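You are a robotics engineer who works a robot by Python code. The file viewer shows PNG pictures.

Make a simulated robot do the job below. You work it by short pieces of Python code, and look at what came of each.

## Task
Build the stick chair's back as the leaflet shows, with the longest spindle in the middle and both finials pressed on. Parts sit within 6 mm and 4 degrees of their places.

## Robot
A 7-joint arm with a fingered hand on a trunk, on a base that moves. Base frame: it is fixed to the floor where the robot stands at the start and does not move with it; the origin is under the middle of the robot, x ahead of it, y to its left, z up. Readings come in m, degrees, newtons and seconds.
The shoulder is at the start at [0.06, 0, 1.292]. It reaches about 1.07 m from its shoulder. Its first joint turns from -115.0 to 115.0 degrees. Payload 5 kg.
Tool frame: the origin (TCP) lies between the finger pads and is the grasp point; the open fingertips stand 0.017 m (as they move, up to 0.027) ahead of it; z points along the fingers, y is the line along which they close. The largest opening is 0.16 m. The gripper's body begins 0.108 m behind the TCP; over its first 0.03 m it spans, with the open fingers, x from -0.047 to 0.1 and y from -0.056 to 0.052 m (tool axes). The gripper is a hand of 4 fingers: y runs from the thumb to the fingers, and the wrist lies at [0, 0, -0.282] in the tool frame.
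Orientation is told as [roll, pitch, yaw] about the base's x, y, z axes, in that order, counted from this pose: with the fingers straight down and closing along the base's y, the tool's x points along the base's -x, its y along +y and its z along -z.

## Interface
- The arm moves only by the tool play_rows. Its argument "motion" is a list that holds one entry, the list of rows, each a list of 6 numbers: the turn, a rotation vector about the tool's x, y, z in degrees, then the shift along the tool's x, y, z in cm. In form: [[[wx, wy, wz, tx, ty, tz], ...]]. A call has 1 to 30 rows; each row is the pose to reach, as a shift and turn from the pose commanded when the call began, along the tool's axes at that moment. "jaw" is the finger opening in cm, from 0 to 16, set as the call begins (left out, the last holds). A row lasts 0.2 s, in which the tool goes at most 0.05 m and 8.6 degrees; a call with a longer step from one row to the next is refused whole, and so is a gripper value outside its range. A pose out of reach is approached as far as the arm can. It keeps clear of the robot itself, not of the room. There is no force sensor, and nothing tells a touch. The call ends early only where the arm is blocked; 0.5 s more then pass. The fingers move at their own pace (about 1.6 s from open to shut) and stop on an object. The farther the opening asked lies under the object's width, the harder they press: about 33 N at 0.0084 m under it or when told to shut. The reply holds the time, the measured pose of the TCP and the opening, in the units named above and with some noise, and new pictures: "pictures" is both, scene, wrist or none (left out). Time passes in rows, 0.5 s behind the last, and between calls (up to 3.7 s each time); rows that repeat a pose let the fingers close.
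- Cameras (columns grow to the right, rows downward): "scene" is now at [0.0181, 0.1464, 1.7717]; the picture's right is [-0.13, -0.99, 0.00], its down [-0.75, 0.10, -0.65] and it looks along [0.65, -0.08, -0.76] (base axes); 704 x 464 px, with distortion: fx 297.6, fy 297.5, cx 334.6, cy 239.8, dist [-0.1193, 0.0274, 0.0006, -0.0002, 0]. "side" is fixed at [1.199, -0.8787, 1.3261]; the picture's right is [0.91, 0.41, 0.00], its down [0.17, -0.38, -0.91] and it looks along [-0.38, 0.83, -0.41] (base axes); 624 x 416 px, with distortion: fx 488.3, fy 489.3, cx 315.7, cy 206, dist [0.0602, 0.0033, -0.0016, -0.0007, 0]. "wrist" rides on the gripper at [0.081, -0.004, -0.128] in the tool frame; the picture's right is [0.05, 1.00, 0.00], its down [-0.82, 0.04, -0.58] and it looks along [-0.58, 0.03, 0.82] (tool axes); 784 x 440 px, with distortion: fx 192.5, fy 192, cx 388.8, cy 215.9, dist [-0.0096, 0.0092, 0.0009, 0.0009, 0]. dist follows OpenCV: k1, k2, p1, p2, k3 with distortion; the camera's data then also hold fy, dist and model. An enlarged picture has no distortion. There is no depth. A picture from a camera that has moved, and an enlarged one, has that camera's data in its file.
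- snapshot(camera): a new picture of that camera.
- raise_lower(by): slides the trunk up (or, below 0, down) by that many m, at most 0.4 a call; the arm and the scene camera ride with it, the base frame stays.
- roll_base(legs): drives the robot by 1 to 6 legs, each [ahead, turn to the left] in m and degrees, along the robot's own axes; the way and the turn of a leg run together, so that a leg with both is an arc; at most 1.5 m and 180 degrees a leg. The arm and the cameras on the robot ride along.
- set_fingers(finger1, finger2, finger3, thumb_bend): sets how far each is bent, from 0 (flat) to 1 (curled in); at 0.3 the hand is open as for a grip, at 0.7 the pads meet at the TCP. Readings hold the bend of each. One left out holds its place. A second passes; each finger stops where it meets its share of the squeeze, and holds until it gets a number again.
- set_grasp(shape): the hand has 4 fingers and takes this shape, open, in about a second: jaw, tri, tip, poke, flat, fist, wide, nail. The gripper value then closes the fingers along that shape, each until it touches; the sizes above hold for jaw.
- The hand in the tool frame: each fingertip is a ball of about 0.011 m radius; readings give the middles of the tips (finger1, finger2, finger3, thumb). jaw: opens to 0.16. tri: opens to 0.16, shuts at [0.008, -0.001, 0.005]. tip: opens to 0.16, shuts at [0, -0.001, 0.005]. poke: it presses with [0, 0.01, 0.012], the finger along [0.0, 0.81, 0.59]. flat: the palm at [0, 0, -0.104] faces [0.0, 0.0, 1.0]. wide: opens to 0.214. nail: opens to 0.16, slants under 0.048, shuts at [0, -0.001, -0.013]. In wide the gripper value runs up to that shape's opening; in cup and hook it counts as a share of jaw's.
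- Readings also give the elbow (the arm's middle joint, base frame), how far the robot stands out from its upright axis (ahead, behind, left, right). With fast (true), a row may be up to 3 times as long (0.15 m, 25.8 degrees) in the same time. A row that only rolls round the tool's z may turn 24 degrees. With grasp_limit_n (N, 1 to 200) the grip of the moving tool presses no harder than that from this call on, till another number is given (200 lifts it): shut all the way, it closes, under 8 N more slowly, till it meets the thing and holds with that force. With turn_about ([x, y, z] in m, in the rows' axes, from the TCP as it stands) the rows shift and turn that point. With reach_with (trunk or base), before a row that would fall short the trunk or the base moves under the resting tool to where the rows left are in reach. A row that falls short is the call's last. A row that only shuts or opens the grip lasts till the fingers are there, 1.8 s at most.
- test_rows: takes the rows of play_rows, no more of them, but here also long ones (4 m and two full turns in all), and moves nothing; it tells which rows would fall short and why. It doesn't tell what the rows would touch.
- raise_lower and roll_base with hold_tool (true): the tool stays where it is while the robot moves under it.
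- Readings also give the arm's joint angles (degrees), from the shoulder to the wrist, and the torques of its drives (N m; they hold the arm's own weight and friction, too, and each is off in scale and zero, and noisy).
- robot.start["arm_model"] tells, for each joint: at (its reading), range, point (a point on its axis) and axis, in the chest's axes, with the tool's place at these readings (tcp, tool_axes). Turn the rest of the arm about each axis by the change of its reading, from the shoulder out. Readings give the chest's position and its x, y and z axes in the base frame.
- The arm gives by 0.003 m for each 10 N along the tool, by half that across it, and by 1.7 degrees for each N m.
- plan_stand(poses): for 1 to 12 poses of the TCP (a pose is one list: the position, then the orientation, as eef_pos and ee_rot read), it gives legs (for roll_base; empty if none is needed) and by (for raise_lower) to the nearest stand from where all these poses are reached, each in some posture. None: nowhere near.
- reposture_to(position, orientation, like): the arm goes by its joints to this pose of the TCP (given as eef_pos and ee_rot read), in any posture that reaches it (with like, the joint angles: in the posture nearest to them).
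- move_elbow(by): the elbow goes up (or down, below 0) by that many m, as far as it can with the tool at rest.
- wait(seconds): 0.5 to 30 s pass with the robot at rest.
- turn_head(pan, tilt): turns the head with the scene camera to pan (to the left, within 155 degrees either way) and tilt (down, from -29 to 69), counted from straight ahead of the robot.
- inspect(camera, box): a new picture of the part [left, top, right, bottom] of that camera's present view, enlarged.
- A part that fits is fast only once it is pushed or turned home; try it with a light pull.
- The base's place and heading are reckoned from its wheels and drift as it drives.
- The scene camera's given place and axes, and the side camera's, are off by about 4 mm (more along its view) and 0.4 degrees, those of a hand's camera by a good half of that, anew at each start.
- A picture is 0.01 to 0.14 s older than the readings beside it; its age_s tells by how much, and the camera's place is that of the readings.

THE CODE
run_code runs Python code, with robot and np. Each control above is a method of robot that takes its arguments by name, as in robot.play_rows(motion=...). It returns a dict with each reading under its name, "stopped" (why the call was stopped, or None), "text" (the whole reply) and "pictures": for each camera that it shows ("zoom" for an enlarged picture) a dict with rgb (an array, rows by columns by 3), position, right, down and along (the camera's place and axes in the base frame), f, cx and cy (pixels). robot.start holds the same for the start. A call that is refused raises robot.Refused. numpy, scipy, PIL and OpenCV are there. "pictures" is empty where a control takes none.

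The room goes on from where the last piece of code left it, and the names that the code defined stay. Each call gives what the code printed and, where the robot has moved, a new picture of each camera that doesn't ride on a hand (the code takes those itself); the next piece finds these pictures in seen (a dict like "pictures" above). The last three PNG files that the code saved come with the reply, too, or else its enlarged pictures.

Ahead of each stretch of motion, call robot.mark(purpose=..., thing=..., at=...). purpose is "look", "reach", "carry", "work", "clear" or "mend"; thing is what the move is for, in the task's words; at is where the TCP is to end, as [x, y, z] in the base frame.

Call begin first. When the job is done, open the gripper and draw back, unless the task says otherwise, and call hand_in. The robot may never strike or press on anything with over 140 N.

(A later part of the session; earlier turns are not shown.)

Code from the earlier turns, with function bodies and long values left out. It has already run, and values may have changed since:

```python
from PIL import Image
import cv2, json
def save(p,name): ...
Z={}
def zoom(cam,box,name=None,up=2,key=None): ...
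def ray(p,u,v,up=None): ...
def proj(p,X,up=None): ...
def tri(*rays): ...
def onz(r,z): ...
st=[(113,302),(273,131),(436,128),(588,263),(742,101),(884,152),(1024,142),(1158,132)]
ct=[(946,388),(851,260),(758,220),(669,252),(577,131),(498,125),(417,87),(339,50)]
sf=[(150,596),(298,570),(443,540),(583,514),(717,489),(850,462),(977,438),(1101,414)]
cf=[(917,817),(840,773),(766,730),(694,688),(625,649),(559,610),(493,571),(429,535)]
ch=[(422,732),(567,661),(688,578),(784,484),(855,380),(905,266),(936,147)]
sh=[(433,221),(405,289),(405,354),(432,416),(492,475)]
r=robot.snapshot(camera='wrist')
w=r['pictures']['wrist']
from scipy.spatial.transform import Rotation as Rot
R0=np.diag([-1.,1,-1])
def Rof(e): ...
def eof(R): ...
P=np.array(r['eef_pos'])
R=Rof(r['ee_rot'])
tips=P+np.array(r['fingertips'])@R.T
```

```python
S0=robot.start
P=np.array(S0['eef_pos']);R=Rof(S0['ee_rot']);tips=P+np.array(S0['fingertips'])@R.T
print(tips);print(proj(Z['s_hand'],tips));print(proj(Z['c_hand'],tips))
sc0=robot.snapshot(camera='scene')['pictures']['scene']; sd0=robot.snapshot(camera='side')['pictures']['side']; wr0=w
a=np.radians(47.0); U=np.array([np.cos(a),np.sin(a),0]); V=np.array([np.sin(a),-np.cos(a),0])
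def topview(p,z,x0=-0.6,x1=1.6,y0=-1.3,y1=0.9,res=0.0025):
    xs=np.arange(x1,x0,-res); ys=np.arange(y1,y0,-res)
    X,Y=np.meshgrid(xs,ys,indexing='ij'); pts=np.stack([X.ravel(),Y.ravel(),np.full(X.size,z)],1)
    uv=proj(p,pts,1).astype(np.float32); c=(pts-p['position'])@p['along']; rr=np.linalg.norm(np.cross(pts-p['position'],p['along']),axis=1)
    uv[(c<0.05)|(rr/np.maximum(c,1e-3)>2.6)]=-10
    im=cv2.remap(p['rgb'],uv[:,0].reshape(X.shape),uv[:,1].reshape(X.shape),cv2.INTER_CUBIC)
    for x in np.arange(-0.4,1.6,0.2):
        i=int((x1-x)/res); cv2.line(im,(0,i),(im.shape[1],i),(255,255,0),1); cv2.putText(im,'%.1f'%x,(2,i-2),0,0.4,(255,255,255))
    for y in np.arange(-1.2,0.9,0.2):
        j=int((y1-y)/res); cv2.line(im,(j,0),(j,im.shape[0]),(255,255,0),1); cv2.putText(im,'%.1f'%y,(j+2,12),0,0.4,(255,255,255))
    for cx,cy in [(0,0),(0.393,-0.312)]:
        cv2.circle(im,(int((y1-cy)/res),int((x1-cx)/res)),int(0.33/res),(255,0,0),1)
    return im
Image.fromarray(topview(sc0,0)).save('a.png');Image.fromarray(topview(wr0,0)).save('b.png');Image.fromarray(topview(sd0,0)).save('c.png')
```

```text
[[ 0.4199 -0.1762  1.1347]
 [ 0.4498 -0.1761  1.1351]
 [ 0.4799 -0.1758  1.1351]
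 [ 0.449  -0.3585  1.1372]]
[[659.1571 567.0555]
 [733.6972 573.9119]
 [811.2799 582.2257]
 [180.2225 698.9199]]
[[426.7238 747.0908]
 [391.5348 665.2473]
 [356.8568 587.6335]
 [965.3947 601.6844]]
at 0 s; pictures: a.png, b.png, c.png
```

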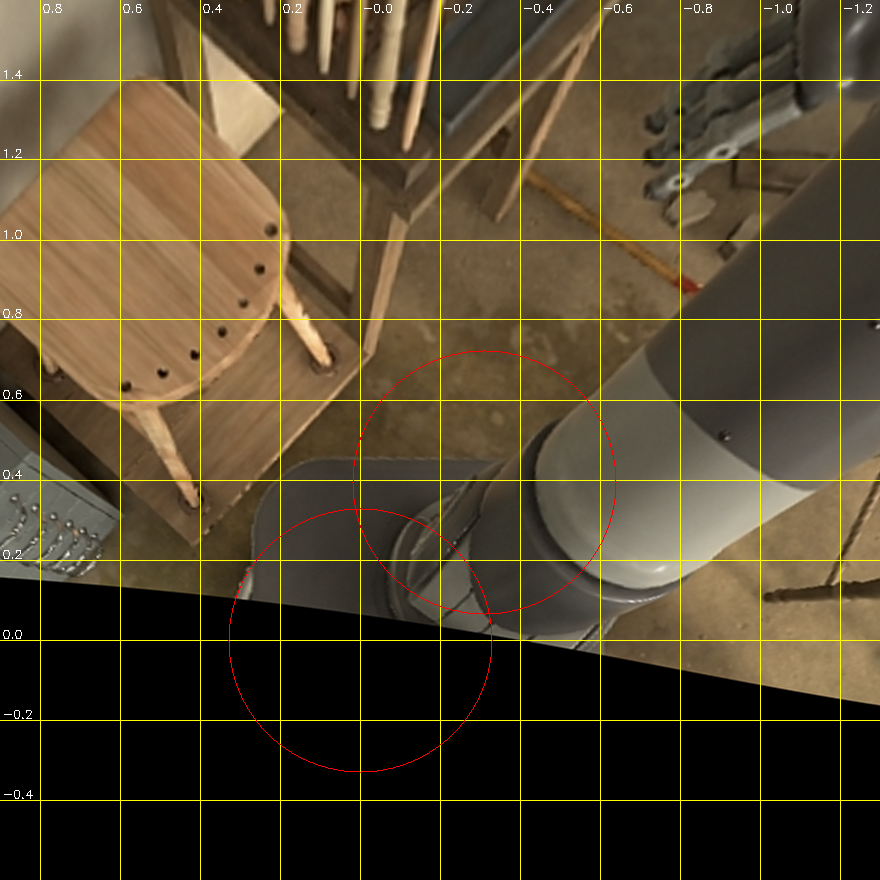

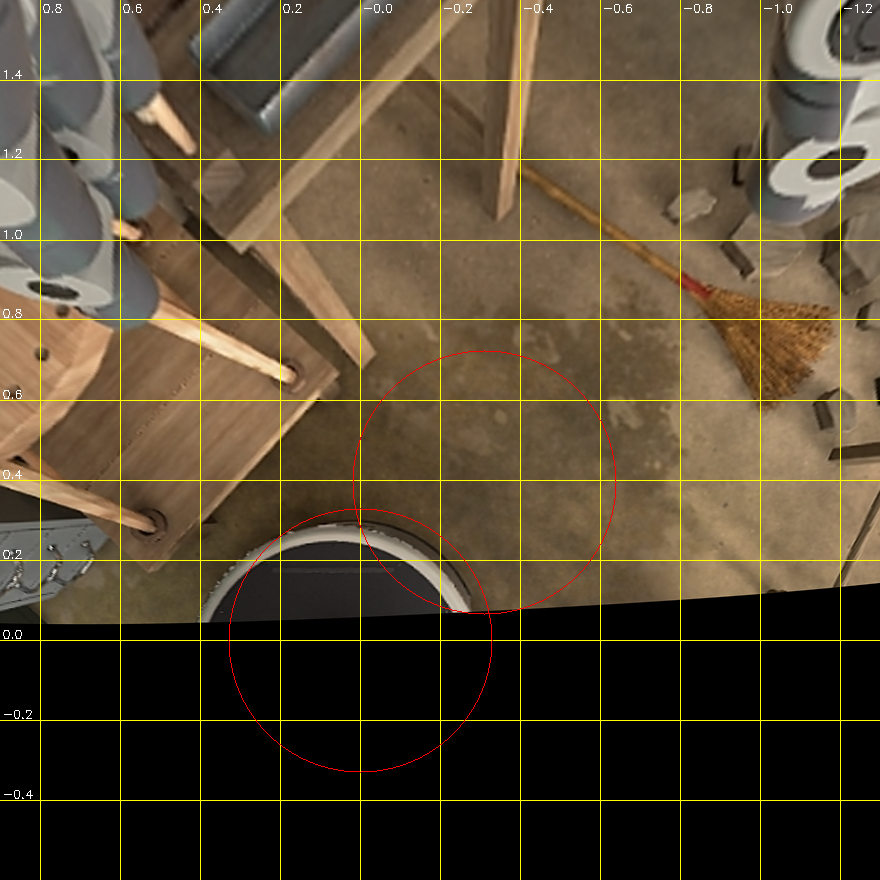

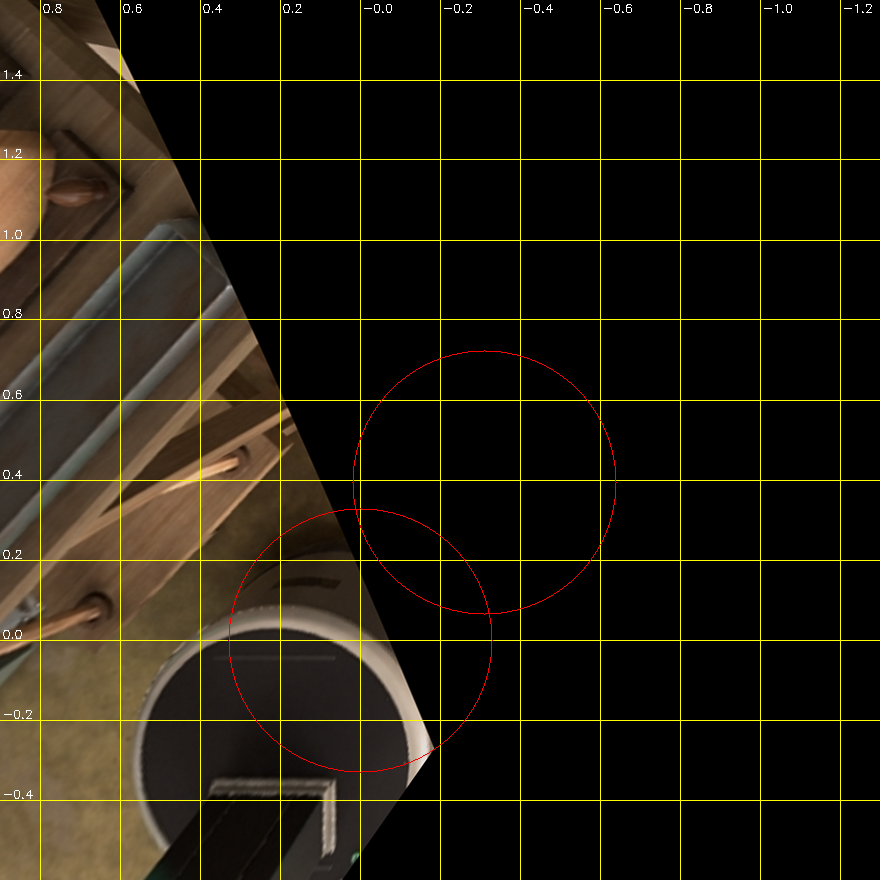

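```python
p=zoom("scene",[235,296,325,374],key='c_holes'); print(p['f'],p['rgb'].shape)
ch3=[onz(ray(Z['c_seat'],*c),0.674) for c in ch]
def crop(p,X,half=30,scale=6):
    u,v=proj(p,X,1)[0]; u=int(round(u));v=int(round(v))
    im=np.pad(p['rgb'],((half,half),(half,half),(0,0)))[v:v+2*half,u:u+2*half]
    return cv2.resize(im,None,fx=scale,fy=scale,interpolation=cv2.INTER_CUBIC)
cs=[]
for i,X in enumerate(ch3):
    u,v=proj(sc0,X,1)[0]
    q=zoom("scene",[u-29,v-19,u+29,v+19],key='c0_h%d'%i); cs.append(crop(q,X,45,4))
print(q['f'])
cs.append(cs[0]*0)
im=np.vstack([np.hstack(cs[:4]),np.hstack(cs[4:])]); im=(255*(im/255.)**0.6).astype(np.uint8)
Image.fromarray(im).save('a.png')
zoom("side",[490,215,600,320],'b.png',key='s_above')
zoom("scene",[262,115,362,215],'c.png',key='c_leaf')
```

```text
1654.7 (461, 704, 3)
3514.7
at 0 s; pictures: a.png, b.png, c.png
```

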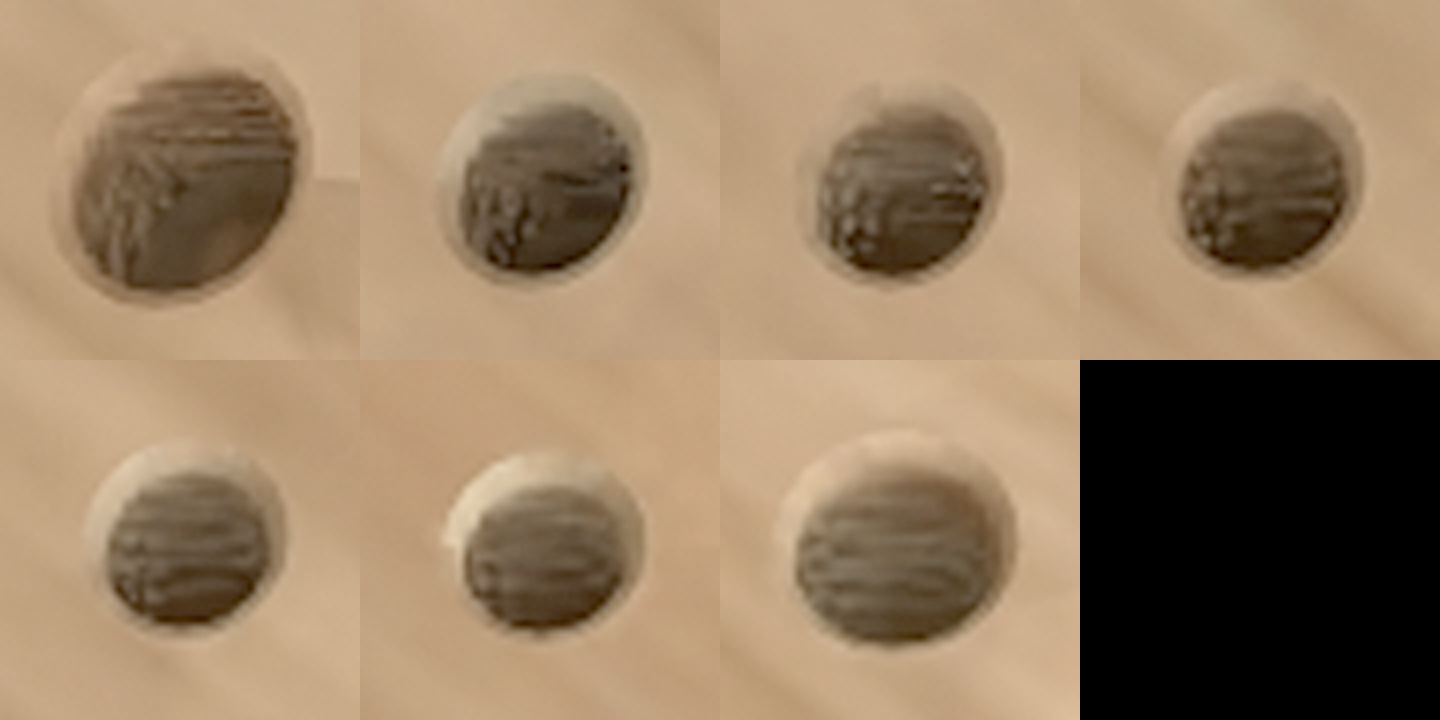

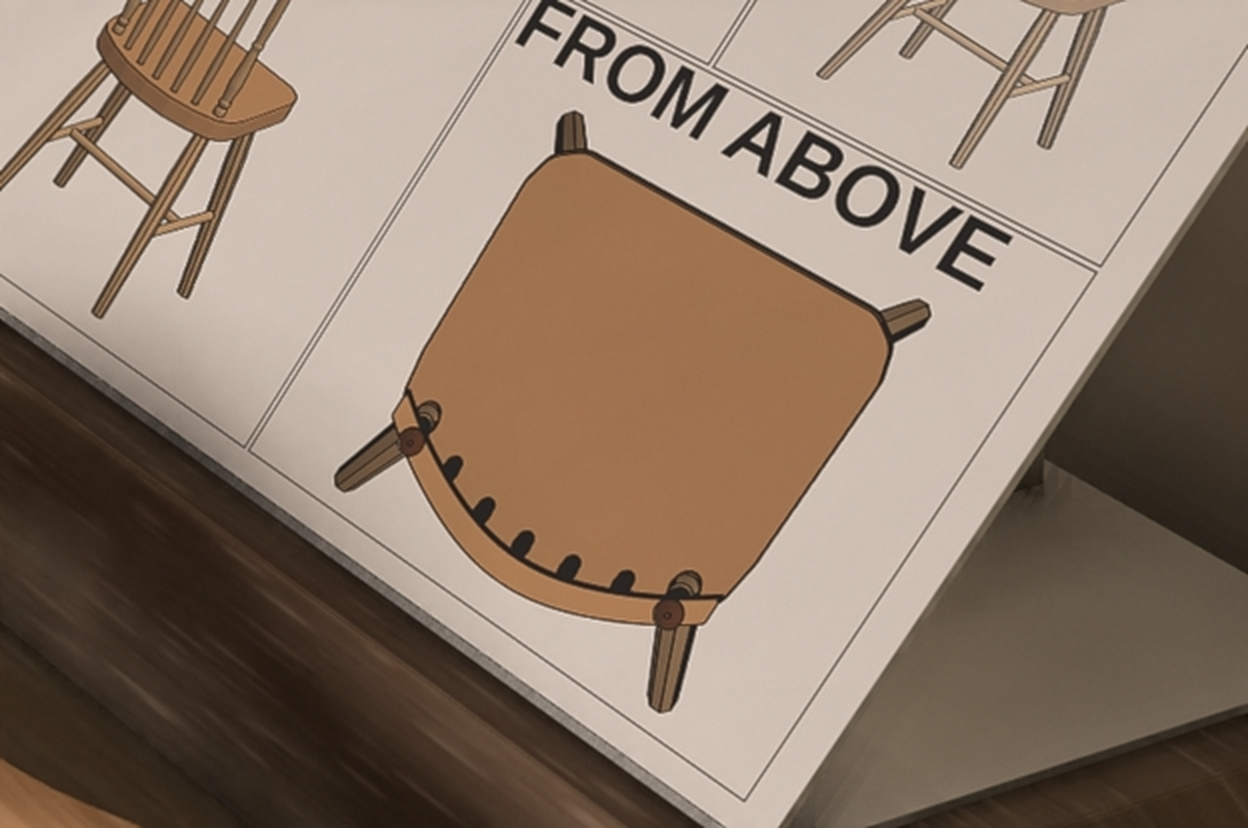

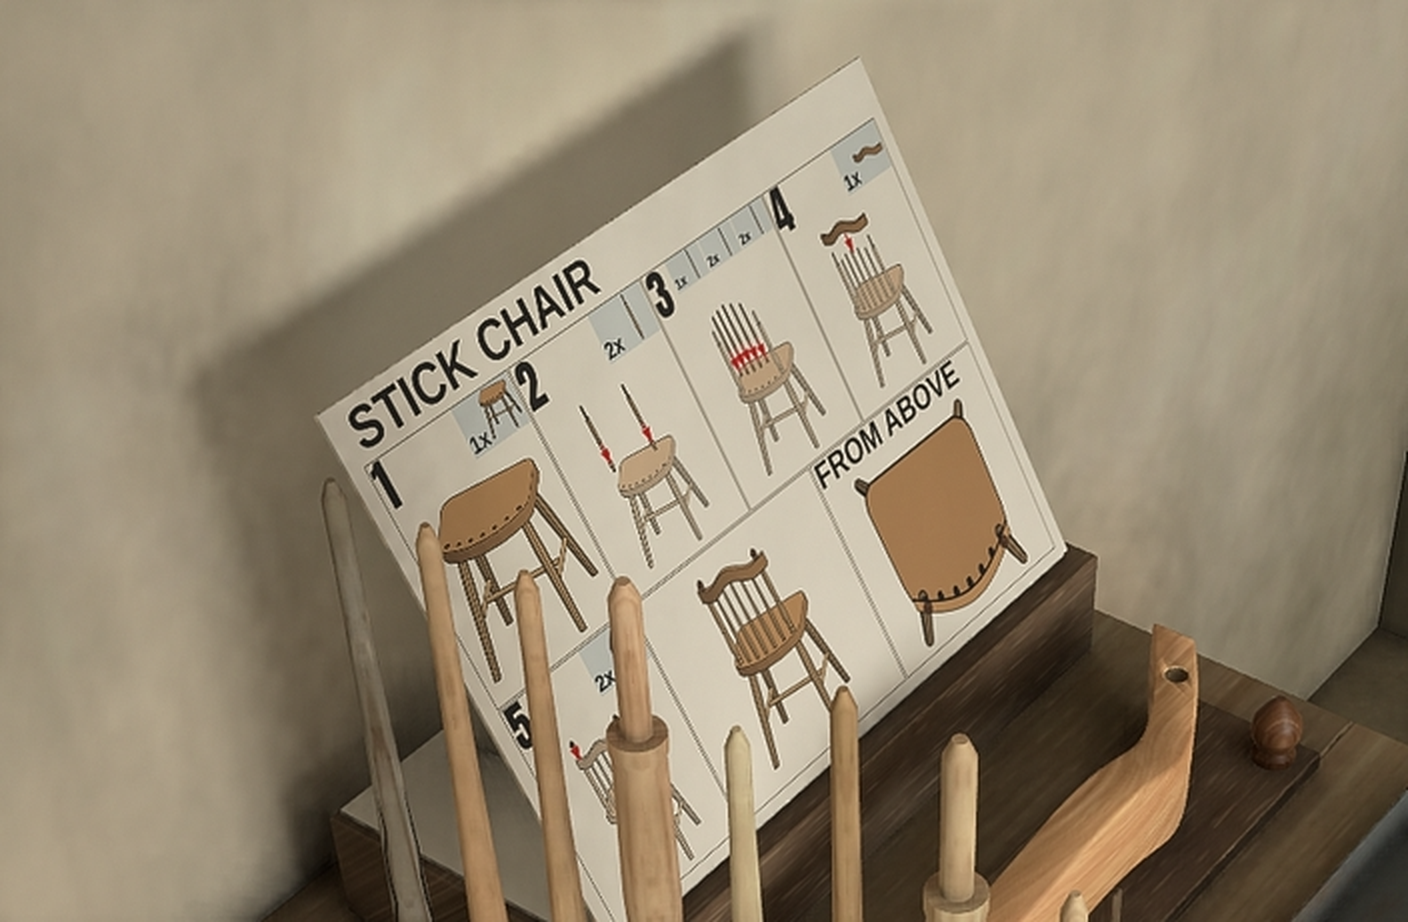

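```python
zoom("side",[455,110,560,200],key='s_l1'); zoom("side",[420,170,600,310],key='s_l3')
pairs=[(('s_above',1098,270),(968,343)),(('s_above',745,800),(1054,546)),(('s_above',249,447),(905,677)),(('s_l1',373,78),(367,463)),(('s_l3',764,256),(810,466))]
LP=[]
for (k,u,v),c in pairs:
    X,e=tri(ray(Z[k],u,v),ray(Z['c_leaf'],*c)); LP.append(X); print(X,e,X@U,X@V)
LP=np.array(LP); c=LP.mean(0); n=np.linalg.svd(LP-c)[2][2]; n*=np.sign(n[2]); print(n)
ex=np.cross([0,0,1],n); ex/=np.linalg.norm(ex); ey=np.cross(n,ex); print(ex,ey)
def rect(p,o,ex,ey,w,h,res):
    xs=np.arange(-w/2,w/2,res); ys=np.arange(h/2,-h/2,-res); X,Y=np.meshgrid(xs,ys)
    pts=o+X.reshape(-1,1)*ex+Y.reshape(-1,1)*ey; uv=proj(p,pts,1).astype(np.float32)
    return cv2.remap(p['rgb'],uv[:,0].reshape(X.shape),uv[:,1].reshape(X.shape),cv2.INTER_CUBIC)
o=(LP[0]+LP[2])/2
u,v=proj(sd0,o,1)[0]; q=zoom('side',[u-50,v-42,u+50,v+42]); Image.fromarray(rect(q,o,ex,ey,0.13,0.13,0.000125)).save('a.png')
o2=o-ex*0.125
u,v=proj(sd0,o2,1)[0]; q=zoom('side',[u-40,v-36,u+40,v+36]); Image.fromarray(rect(q,o2,ex,ey,0.13,0.13,0.000125)).save('b.png')
o3=o+ey*0.125+ex*0.015
u,v=proj(sd0,o3,1)[0]; q=zoom('side',[u-50,v-45,min(u+50,624),v+45]); Image.fromarray(rect(q,o3,ex,ey,0.13,0.13,0.000125)).save('c.png')
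```

```text
[ 1.3326 -0.0552  0.9341] [1.3, 1.3] 0.8684133846484228 1.0122710776785082
[ 1.2886 -0.1023  0.8211] [0.7, 0.7] 0.8040052687509792 1.0121846743035938
[1.1787 0.0003 0.8215] [0.2, 0.2] 0.8041062088110731 0.8618153162123775
[1.0838 0.2632 1.0496] [1.3, 1.3] 0.9316640975115151 0.6131219649187838
[1.2227 0.0459 0.9344] [0.2, 0.2] 0.8674382528049372 0.86295186989219
[-0.5908 -0.6393  0.4921]
[ 0.7344 -0.6787  0.    ] [0.334  0.3614 0.8705]
at 0 s; pictures: a.png, b.png, c.png
```

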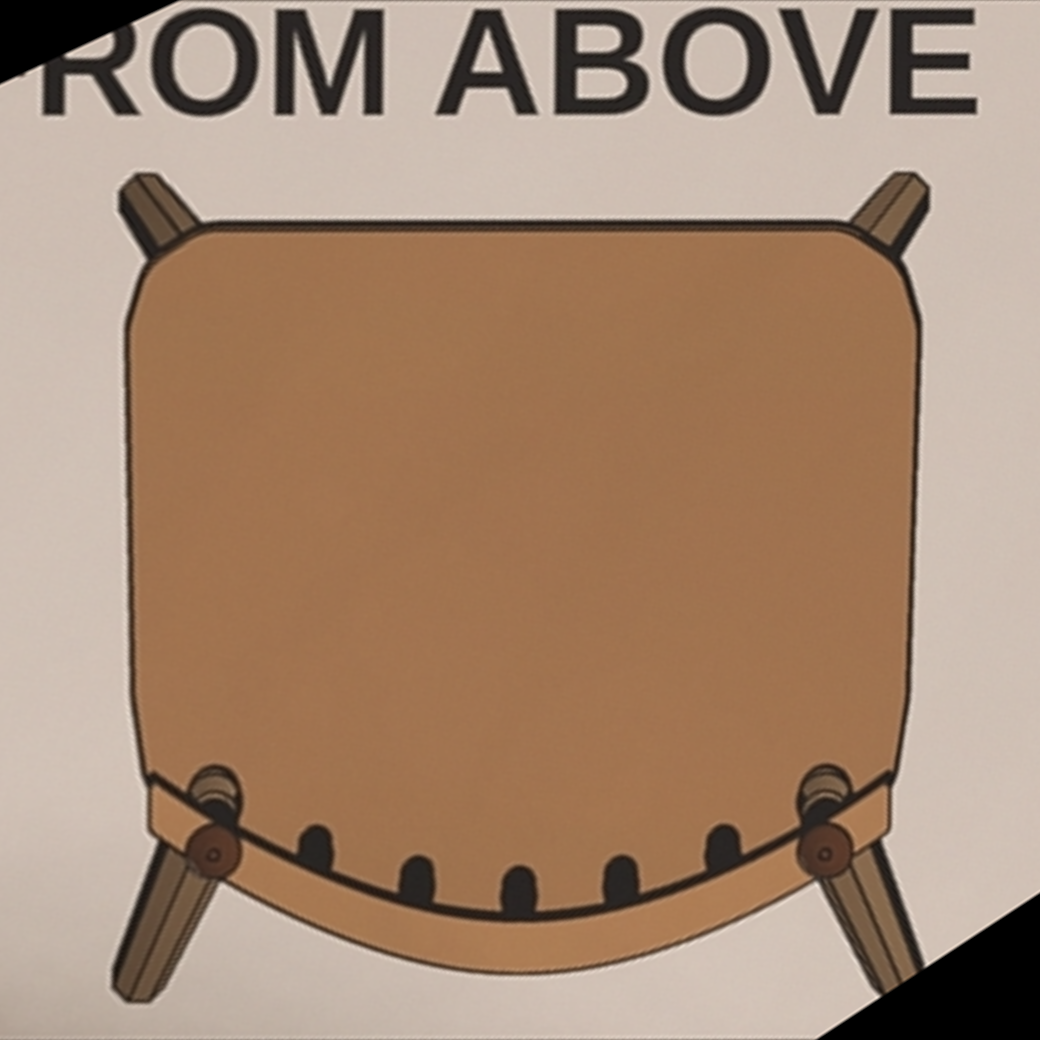

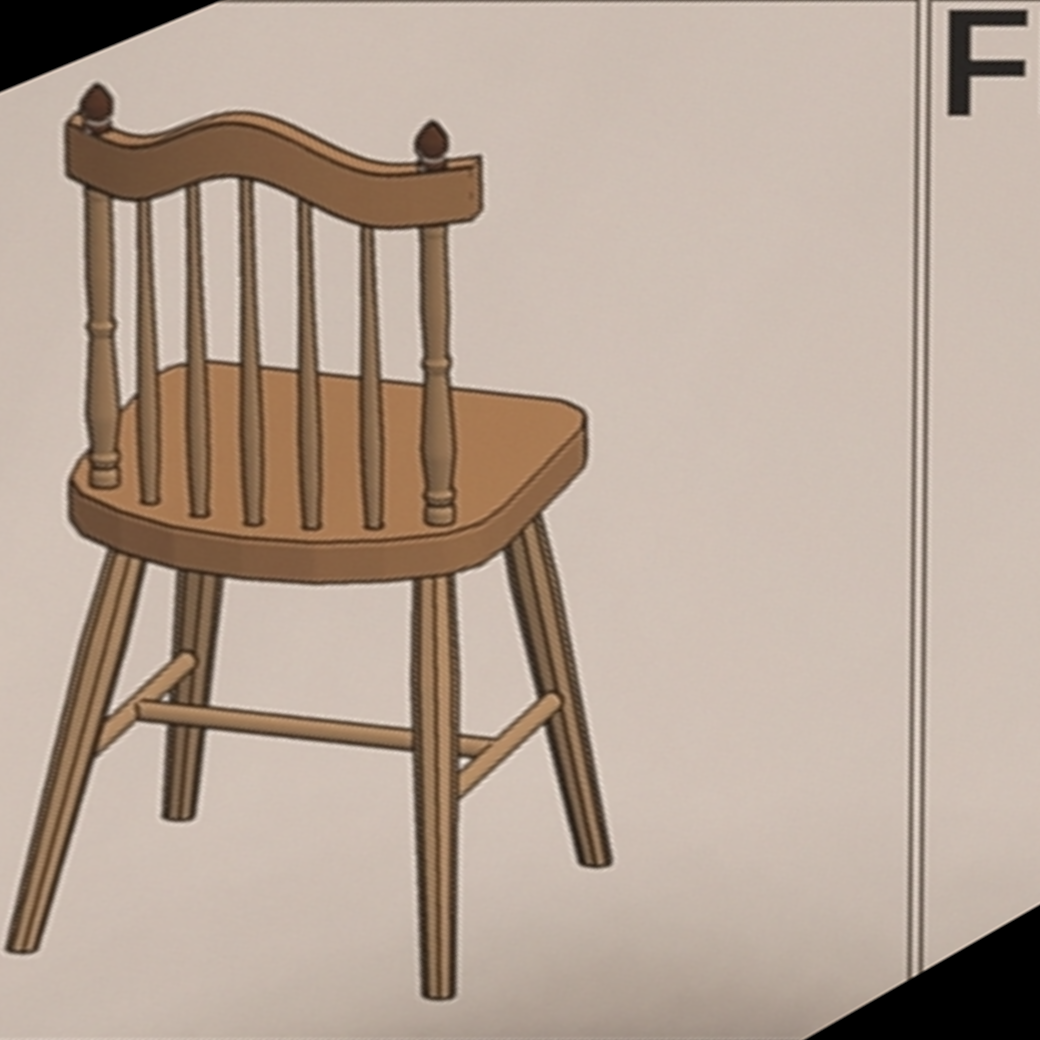

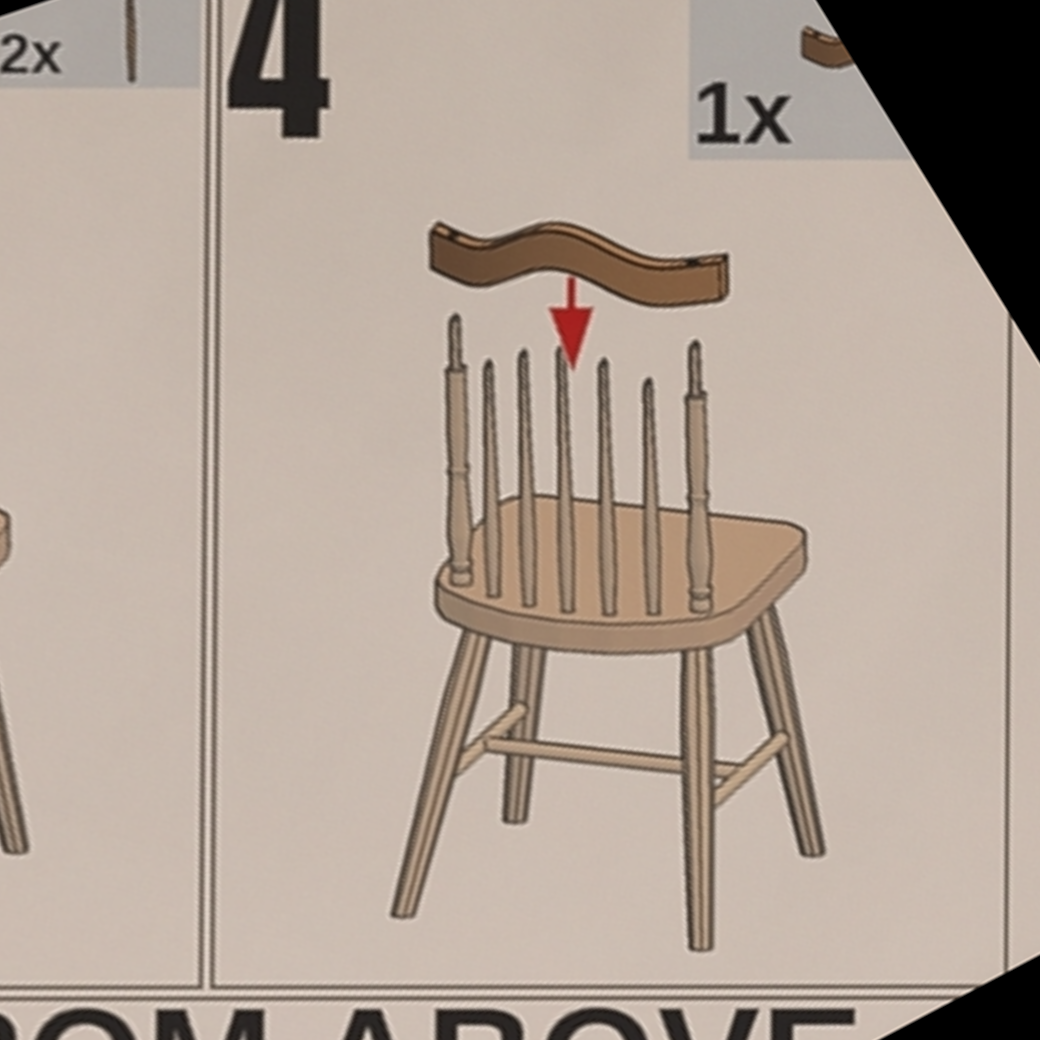

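```python
def uvz(X): X=np.asarray(X); return np.stack([X@U,X@V,X[...,2]],-1)
def W(u,v,z): return u*U+v*V+np.array([0,0,z])
X,e=tri(ray(Z['c_seat'],1312,500),ray(wr0,878,283,2)); print('platform corner',X,uvz(X),e)
X,e=tri(ray(sc0,277,437),ray(wr0,1108,83,2)); print('platform corner2',X,uvz(X),e)
X,e=tri(ray(Z['c_rail'],1168,356),ray(wr0,693,545,2)); print('table corner',X,uvz(X),e)
X,e=tri(ray(Z['s_seat'],357,688),ray(wr0,927,373,2)); print('table corner',X,uvz(X),e)
for i,c in enumerate([(1290,217),(1230,235),(1179,256),(1135,281),(1097,310)]):
    X,e=tri(ray(Z['c_seat'],*ch[i]),ray(wr0,*c,2)); print(i,X,uvz(X),e)
zoom('scene',[520,230,704,464],'a.png',1.5)
Image.fromarray(wr0['rgb'][:220,:330]).resize((1320,880)).save('b.png')
# full-scene reference tiles from the first stand
for k,b in dict(c0_a=[262,165,322,225],c0_b=[300,185,360,245],c0_c=[270,215,330,265],c0_d=[310,235,370,285],c0_e=[345,175,405,225]).items(): zoom('scene',b,key=k)
for k,b in dict(s0_a=[262,65,330,115],s0_b=[325,62,393,112],s0_c=[370,62,438,112],s0_d=[240,185,300,235]).items(): zoom('side',b,key=k)
```

```text
platform corner [ 0.6129 -0.0013  0.2424] [0.4171 0.4491 0.2424] [2.8, 2.8]
platform corner2 [0.2089 0.3842 0.2245] [ 0.4234 -0.1093  0.2245] [0.8, 0.8]
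table corner [ 1.0694 -0.4244  0.7266] [0.419  1.0716 0.7266] [4.5, 4.5]
table corner [ 0.626  -0.0242  0.7375] [0.4092 0.4744 0.7375] [7.0, 7.0]
0 [0.3994 0.419  0.6699] [0.5789 0.0064 0.6699] [0.2, 0.2]
1 [0.4222 0.3615 0.6668] [0.5524 0.0623 0.6668] [0.2, 0.2]
2 [0.451  0.3112 0.6663] [0.5352 0.1176 0.6663] [0.2, 0.2]
3 [0.4872 0.2694 0.6664] [0.5293 0.1725 0.6664] [0.3, 0.3]
4 [0.532  0.2366 0.6659] [0.5359 0.2277 0.6659] [0.8, 0.8]
at 0 s; pictures: a.png, b.png
```

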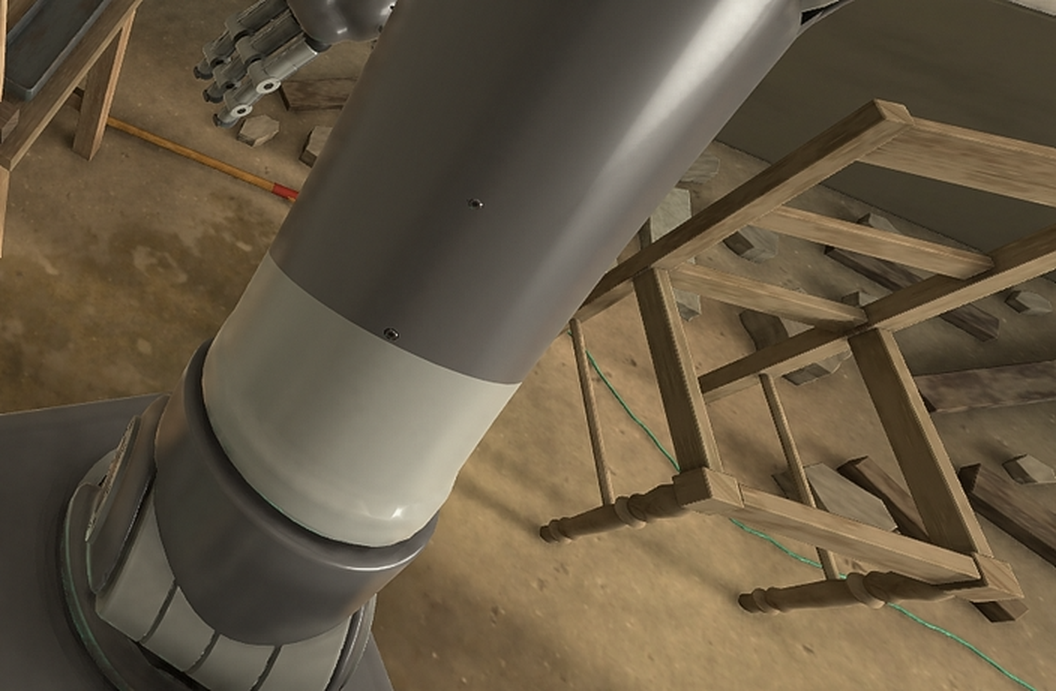

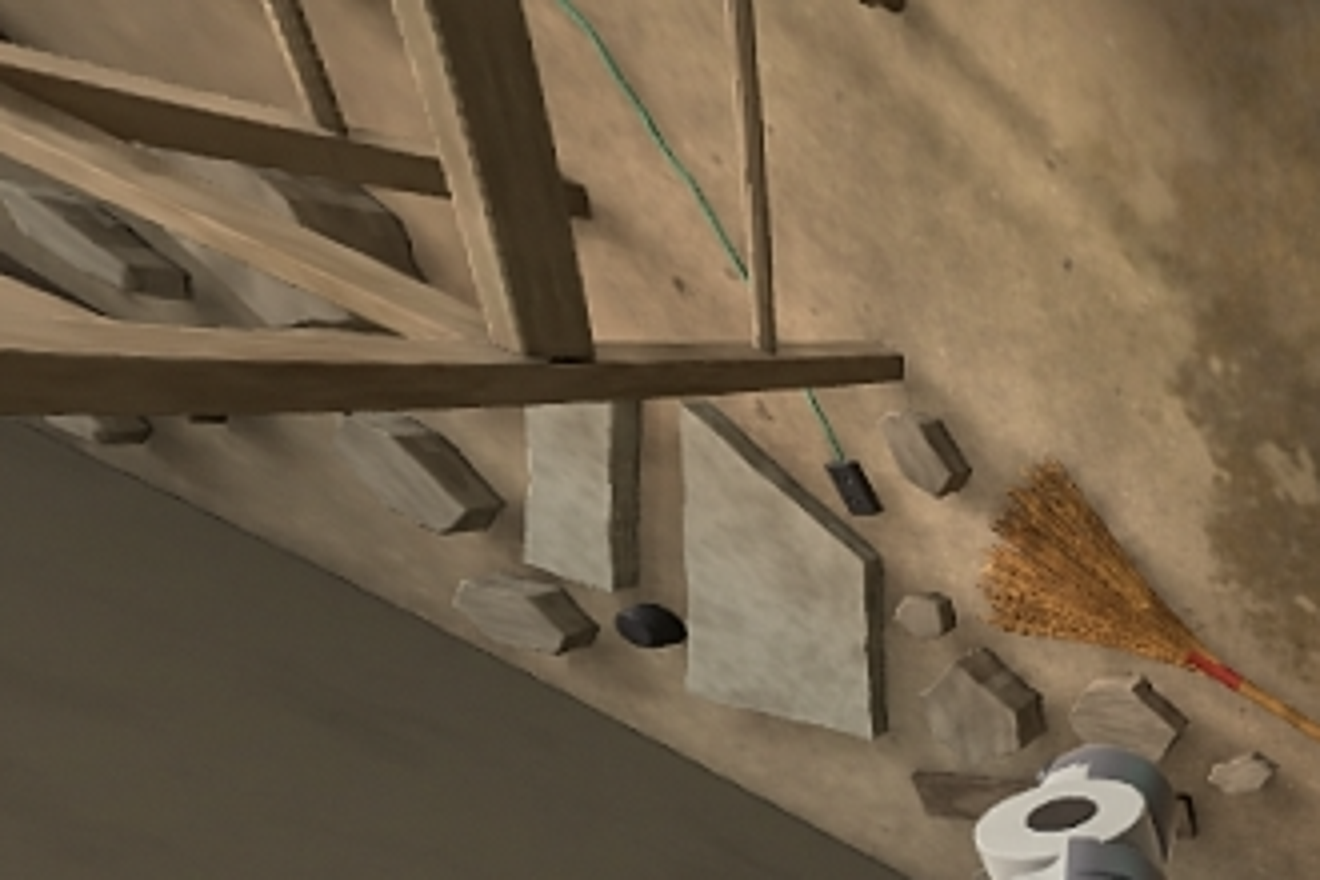

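```python
AM=S0['arm_model']; q0=np.array(AM['at']); PT=np.array(AM['point']); AX=np.array(AM['axis']); AX/=np.linalg.norm(AX,axis=1)[:,None]; RG=np.array(AM['range'])
def fk(q,chest=None):
    R=np.eye(3);t=np.zeros(3);pts=[]
    for i in range(7):
        pts.append(R@PT[i]+t)
        Ri=Rot.from_rotvec(AX[i]*np.radians(q[i]-q0[i])).as_matrix(); ti=PT[i]-Ri@PT[i]
        t=R@ti+t;R=R@Ri
    p=R@np.array(AM['tcp'])+t; Rt=R@np.array(AM['tool_axes']).T; pts=np.array(pts)
    if chest is not None:
        cp,cR=chest; p=cR@p+cp;Rt=cR@Rt;pts=pts@cR.T+cp
    return p,Rt,pts
from scipy.optimize import least_squares
def ik(p,R,qi,chest):
    def f(q):
        pp,RR,_=fk(q,chest)
        return np.r_[(pp-p)*1000,Rot.from_matrix(RR@R.T).as_rotvec()*300,(q-qi)*0.003]
    s=least_squares(f,np.clip(qi,RG[:,0]+.1,RG[:,1]-.1),bounds=(RG[:,0],RG[:,1]))
    return s.x,np.linalg.norm(s.fun[:6])
def Rz(a): return Rot.from_euler('z',a,degrees=True).as_matrix()
def Rtool(yaw,tilt=0,head=47.0):
    # fingers down, yaw counted from the bench's u axis; tilt leans the wrist toward -u
    Vv=Rz(head-90)@np.array([1,0,0.])
    return Rot.from_rotvec(Vv*np.radians(tilt)).as_matrix()@Rz(head+yaw)@R0
print(uvz(Rtool(0,5)[:,2]))
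chest=(W(0.05,0.48,1.293),Rz(47))
for name,p,R in [('stick0',W(.475,.509,1.085),Rtool(0)),('stick0 up',W(.475,.509,1.2),Rtool(0)),('stick6 up',W(.786,.509,1.2),Rtool(0)),('h0',W(.545,.005,1.0),Rtool(-90,5)),('h3',W(.495,.17,1.0),Rtool(-90,5)),('h6',W(.545,.335,1.0),Rtool(-90,5)),('h0+',W(.545,.005,1.0),Rtool(90,5)),('h6+',W(.545,.335,1.0),Rtool(90,5)),('rail',W(.645,.8,.82),Rtool(-90)),('rail+',W(.645,.8,.82),Rtool(90)),('finA',W(.638,.998,.775),Rtool(-90)),('finA0',W(.638,.998,.775),Rtool(0)),('finB',W(.68,.58,.775),Rtool(0))]:
    q,e=ik(p,R,q0,chest); print(name,q.round(0),round(e,1),uvz(fk(q,chest)[2][3]))
```

```text
[ 0.0872  0.     -0.9962]
stick0 [  15.   11.   12.  135.  -14.   41. -102.] 0.0 [0.2174 0.5015 1.6662]
stick0 up [  22.   -2.   17.  128.  -16.   63. -112.] 0.0 [0.1354 0.4776 1.6811]
stick6 up [   4.   42.    3.   64.  -28.   88. -117.] 0.0 [0.3978 0.4982 1.554 ]
h0 [-66.  51. -25.  85.   8.  53.  21.] 0.0 [0.257  0.1914 1.5084]
h3 [-66.  36. -30. 117.  20.  35.   8.] 0.0 [0.2317 0.2528 1.5843]
h6 [-44.  32. -28. 124.  23.  29. -14.] 0.0 [0.2919 0.3311 1.6029]
h0+ [ -38.   49.   17.   85.  -38.   53. -129.] 0.0 [0.3553 0.2763 1.5157]
h6+ [  -2.   30.   20.  124.  -36.   29. -143.] 0.0 [0.3375 0.4598 1.6079]
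rail [ 19.  69. -17.  79.  17.  42. -60.] 0.0 [0.4591 0.6158 1.3977]
rail+ [  60.   76.   44.   88.  -90.   52. -172.] 36.9 [0.3242 0.7979 1.3584]
finA [ 42.  94.  -9.  27.  -9.  69. -66.] 0.0 [0.3896 0.7419 1.2264]
finA0 [  45.   94.    0.   27.  -19.   69. -153.] 0.0 [0.3834 0.7486 1.2272]
finB [   9.   69.   -1.   86.   -5.   29. -109.] 0.0 [0.4804 0.5399 1.3953]
at 0 s; pictures: none, as the robot has not moved
```

```python
g=W(0.04,0.48,0); ang=np.degrees(np.arctan2(g[1],g[0])); d=float(np.hypot(g[0],g[1])); print(ang,d)
robot.mark(purpose="reach",thing="first post",at=[float(x) for x in W(0.49,0.746,1.1415)])
r=robot.roll_base(legs=[[0,round(ang,1)],[round(d,3),0],[0,round(47-ang,1)]]); print(r['text']); last=r
```

```text
-38.236358309273825 0.4816637831516917
clock: 8.1
eef_pos: [0.873, -0.1522, 1.1421]
ee_rot: [0.0, 0.0, 46.2]
opening: 0.16
shape: jaw
bend: [0.3, 0.3, 0.3, 0.3]
fingertips: [[0.0302, 0.0895, 0.0072], [0.0002, 0.0907, 0.0056], [-0.0298, 0.0901, 0.0061], [0.0003, -0.0923, 0.0043]]
joint angles: [36.2, 16.6, 2.1, 114.4, -16.1, 57.2, -138.8]
joint torques: [1.67, -26.78, -0.1, -10.77, 0.12, -0.1, -0.36]
elbow: [0.5614, -0.2219, 1.6494]
trunk travel left (down, up): [-0.901, 0.089]
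robot x, y, heading: [0.3674, -0.295, 45.8]
stands out: [0.516, 0.302, 0.345, 0.374]
chest position: [0.3688, -0.2919, 1.2923]
chest axes: [[0.6926, 0.7213, -0.0001], [-0.7213, 0.6926, -0.0001], [0.0, 0.0002, 1.0]]
head pan, tilt: [-7.4, 49.1]
at 8 s; pictures: scene, side
```

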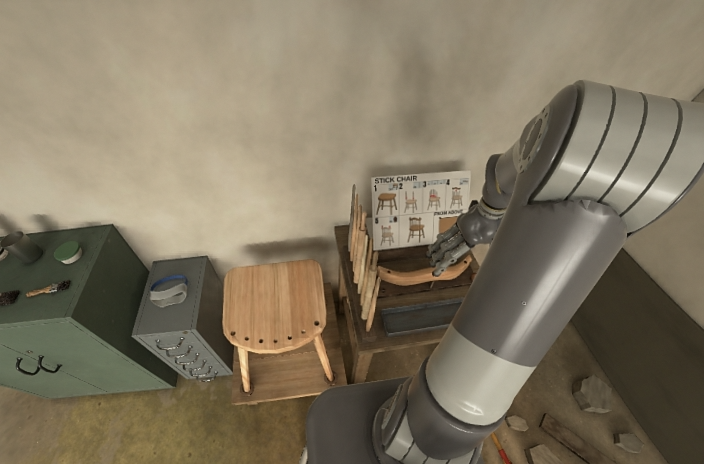

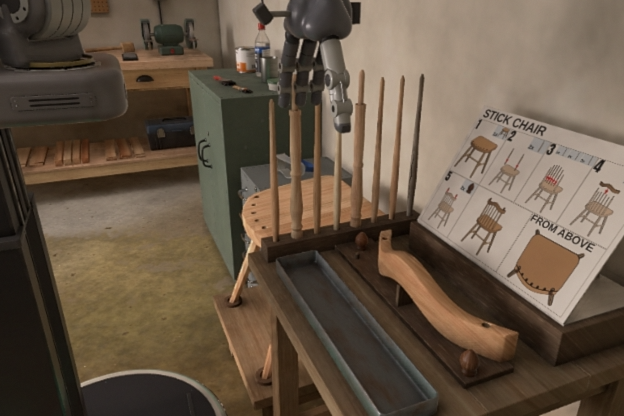

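```python
for i in range(3):
    for c in ['scene','wrist']:
        p=robot.snapshot(camera=c)['pictures'][c]; print(c,p['position'],p['right'],p['along'])
sc1=robot.snapshot(camera='scene')['pictures']['scene']; wr1=robot.snapshot(camera='wrist')['pictures']['wrist']
zoom('scene',[220,300,335,365],'a.png',key='c1_seat')
zoom('scene',[335,165,490,335],'b.png',key='c1_rack')
Image.fromarray(wr1['rgb']).resize((1568,880),Image.LANCZOS).save('c.png')
```

```text
scene [ 0.2773 -0.1775  1.7717] [ 0.6266 -0.7793  0.0001] [ 0.5104  0.4102 -0.7558]
wrist [ 0.8195 -0.2138  1.2695] [-0.7566  0.6539  0.0019] [ 0.3761  0.4375 -0.8167]
scene [ 0.2773 -0.1775  1.7717] [ 0.6266 -0.7793  0.0001] [ 0.5104  0.4102 -0.7558]
wrist [ 0.8195 -0.2138  1.2695] [-0.7566  0.6539  0.0019] [ 0.3761  0.4375 -0.8167]
scene [ 0.2773 -0.1775  1.7717] [ 0.6266 -0.7793  0.0001] [ 0.5104  0.4102 -0.7558]
wrist [ 0.8195 -0.2138  1.2695] [-0.7566  0.6539  0.0019] [ 0.3761  0.4375 -0.8167]
at 8 s; pictures: a.png, b.png, c.png
```

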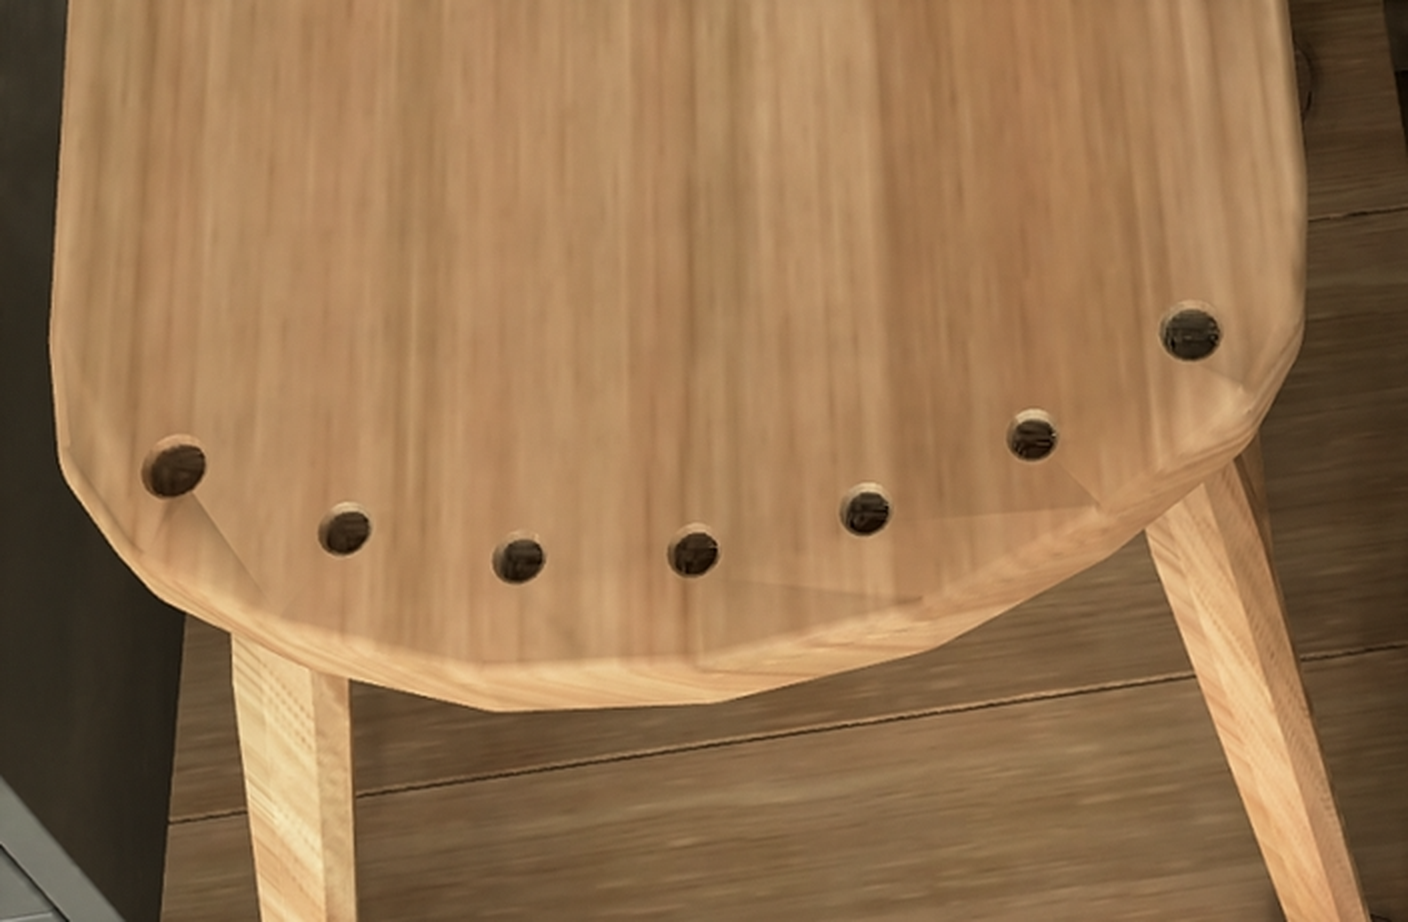

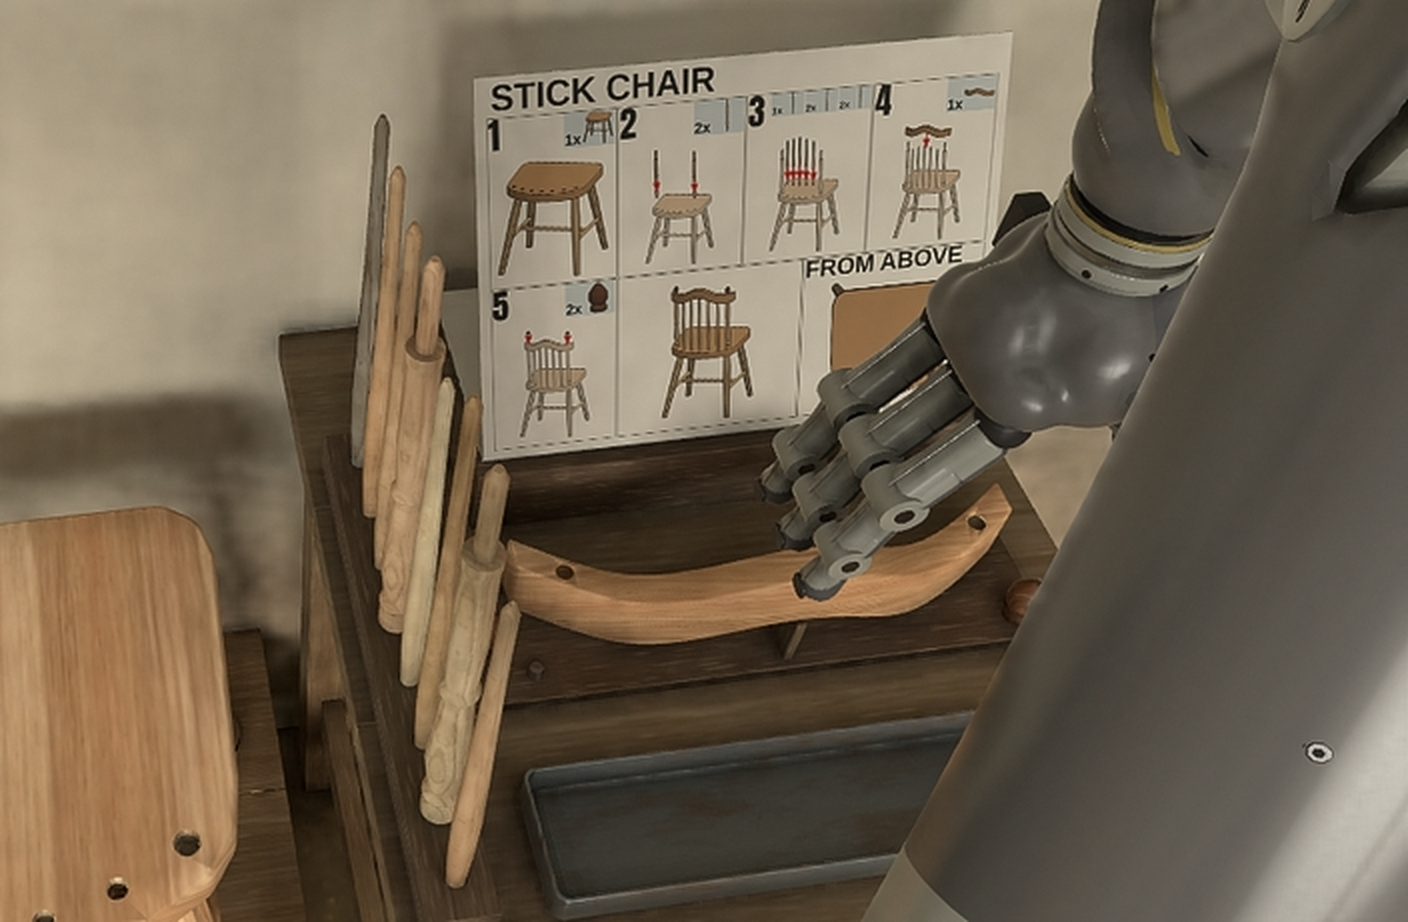

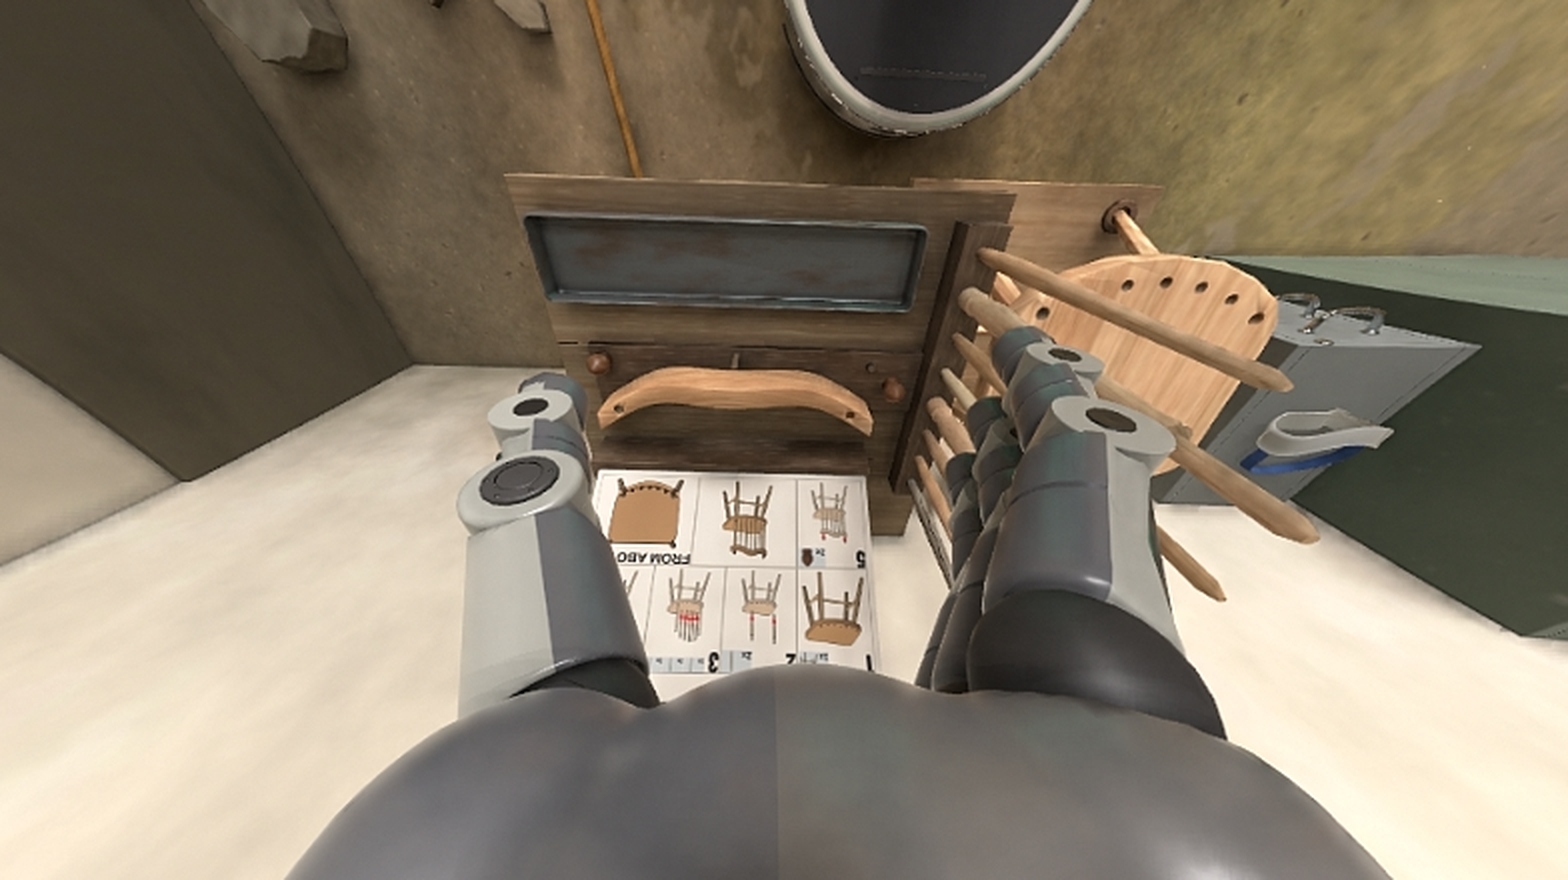

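```python
zoom('wrist',[500,120,660,290],'a.png',key='w1_a')
zoom('wrist',[280,160,460,290],'b.png',key='w1_b')
zoom('side',[255,10,375,140],'c.png',key='s1_hand')
```

```text
at 8 s; pictures: a.png, b.png, c.png
```

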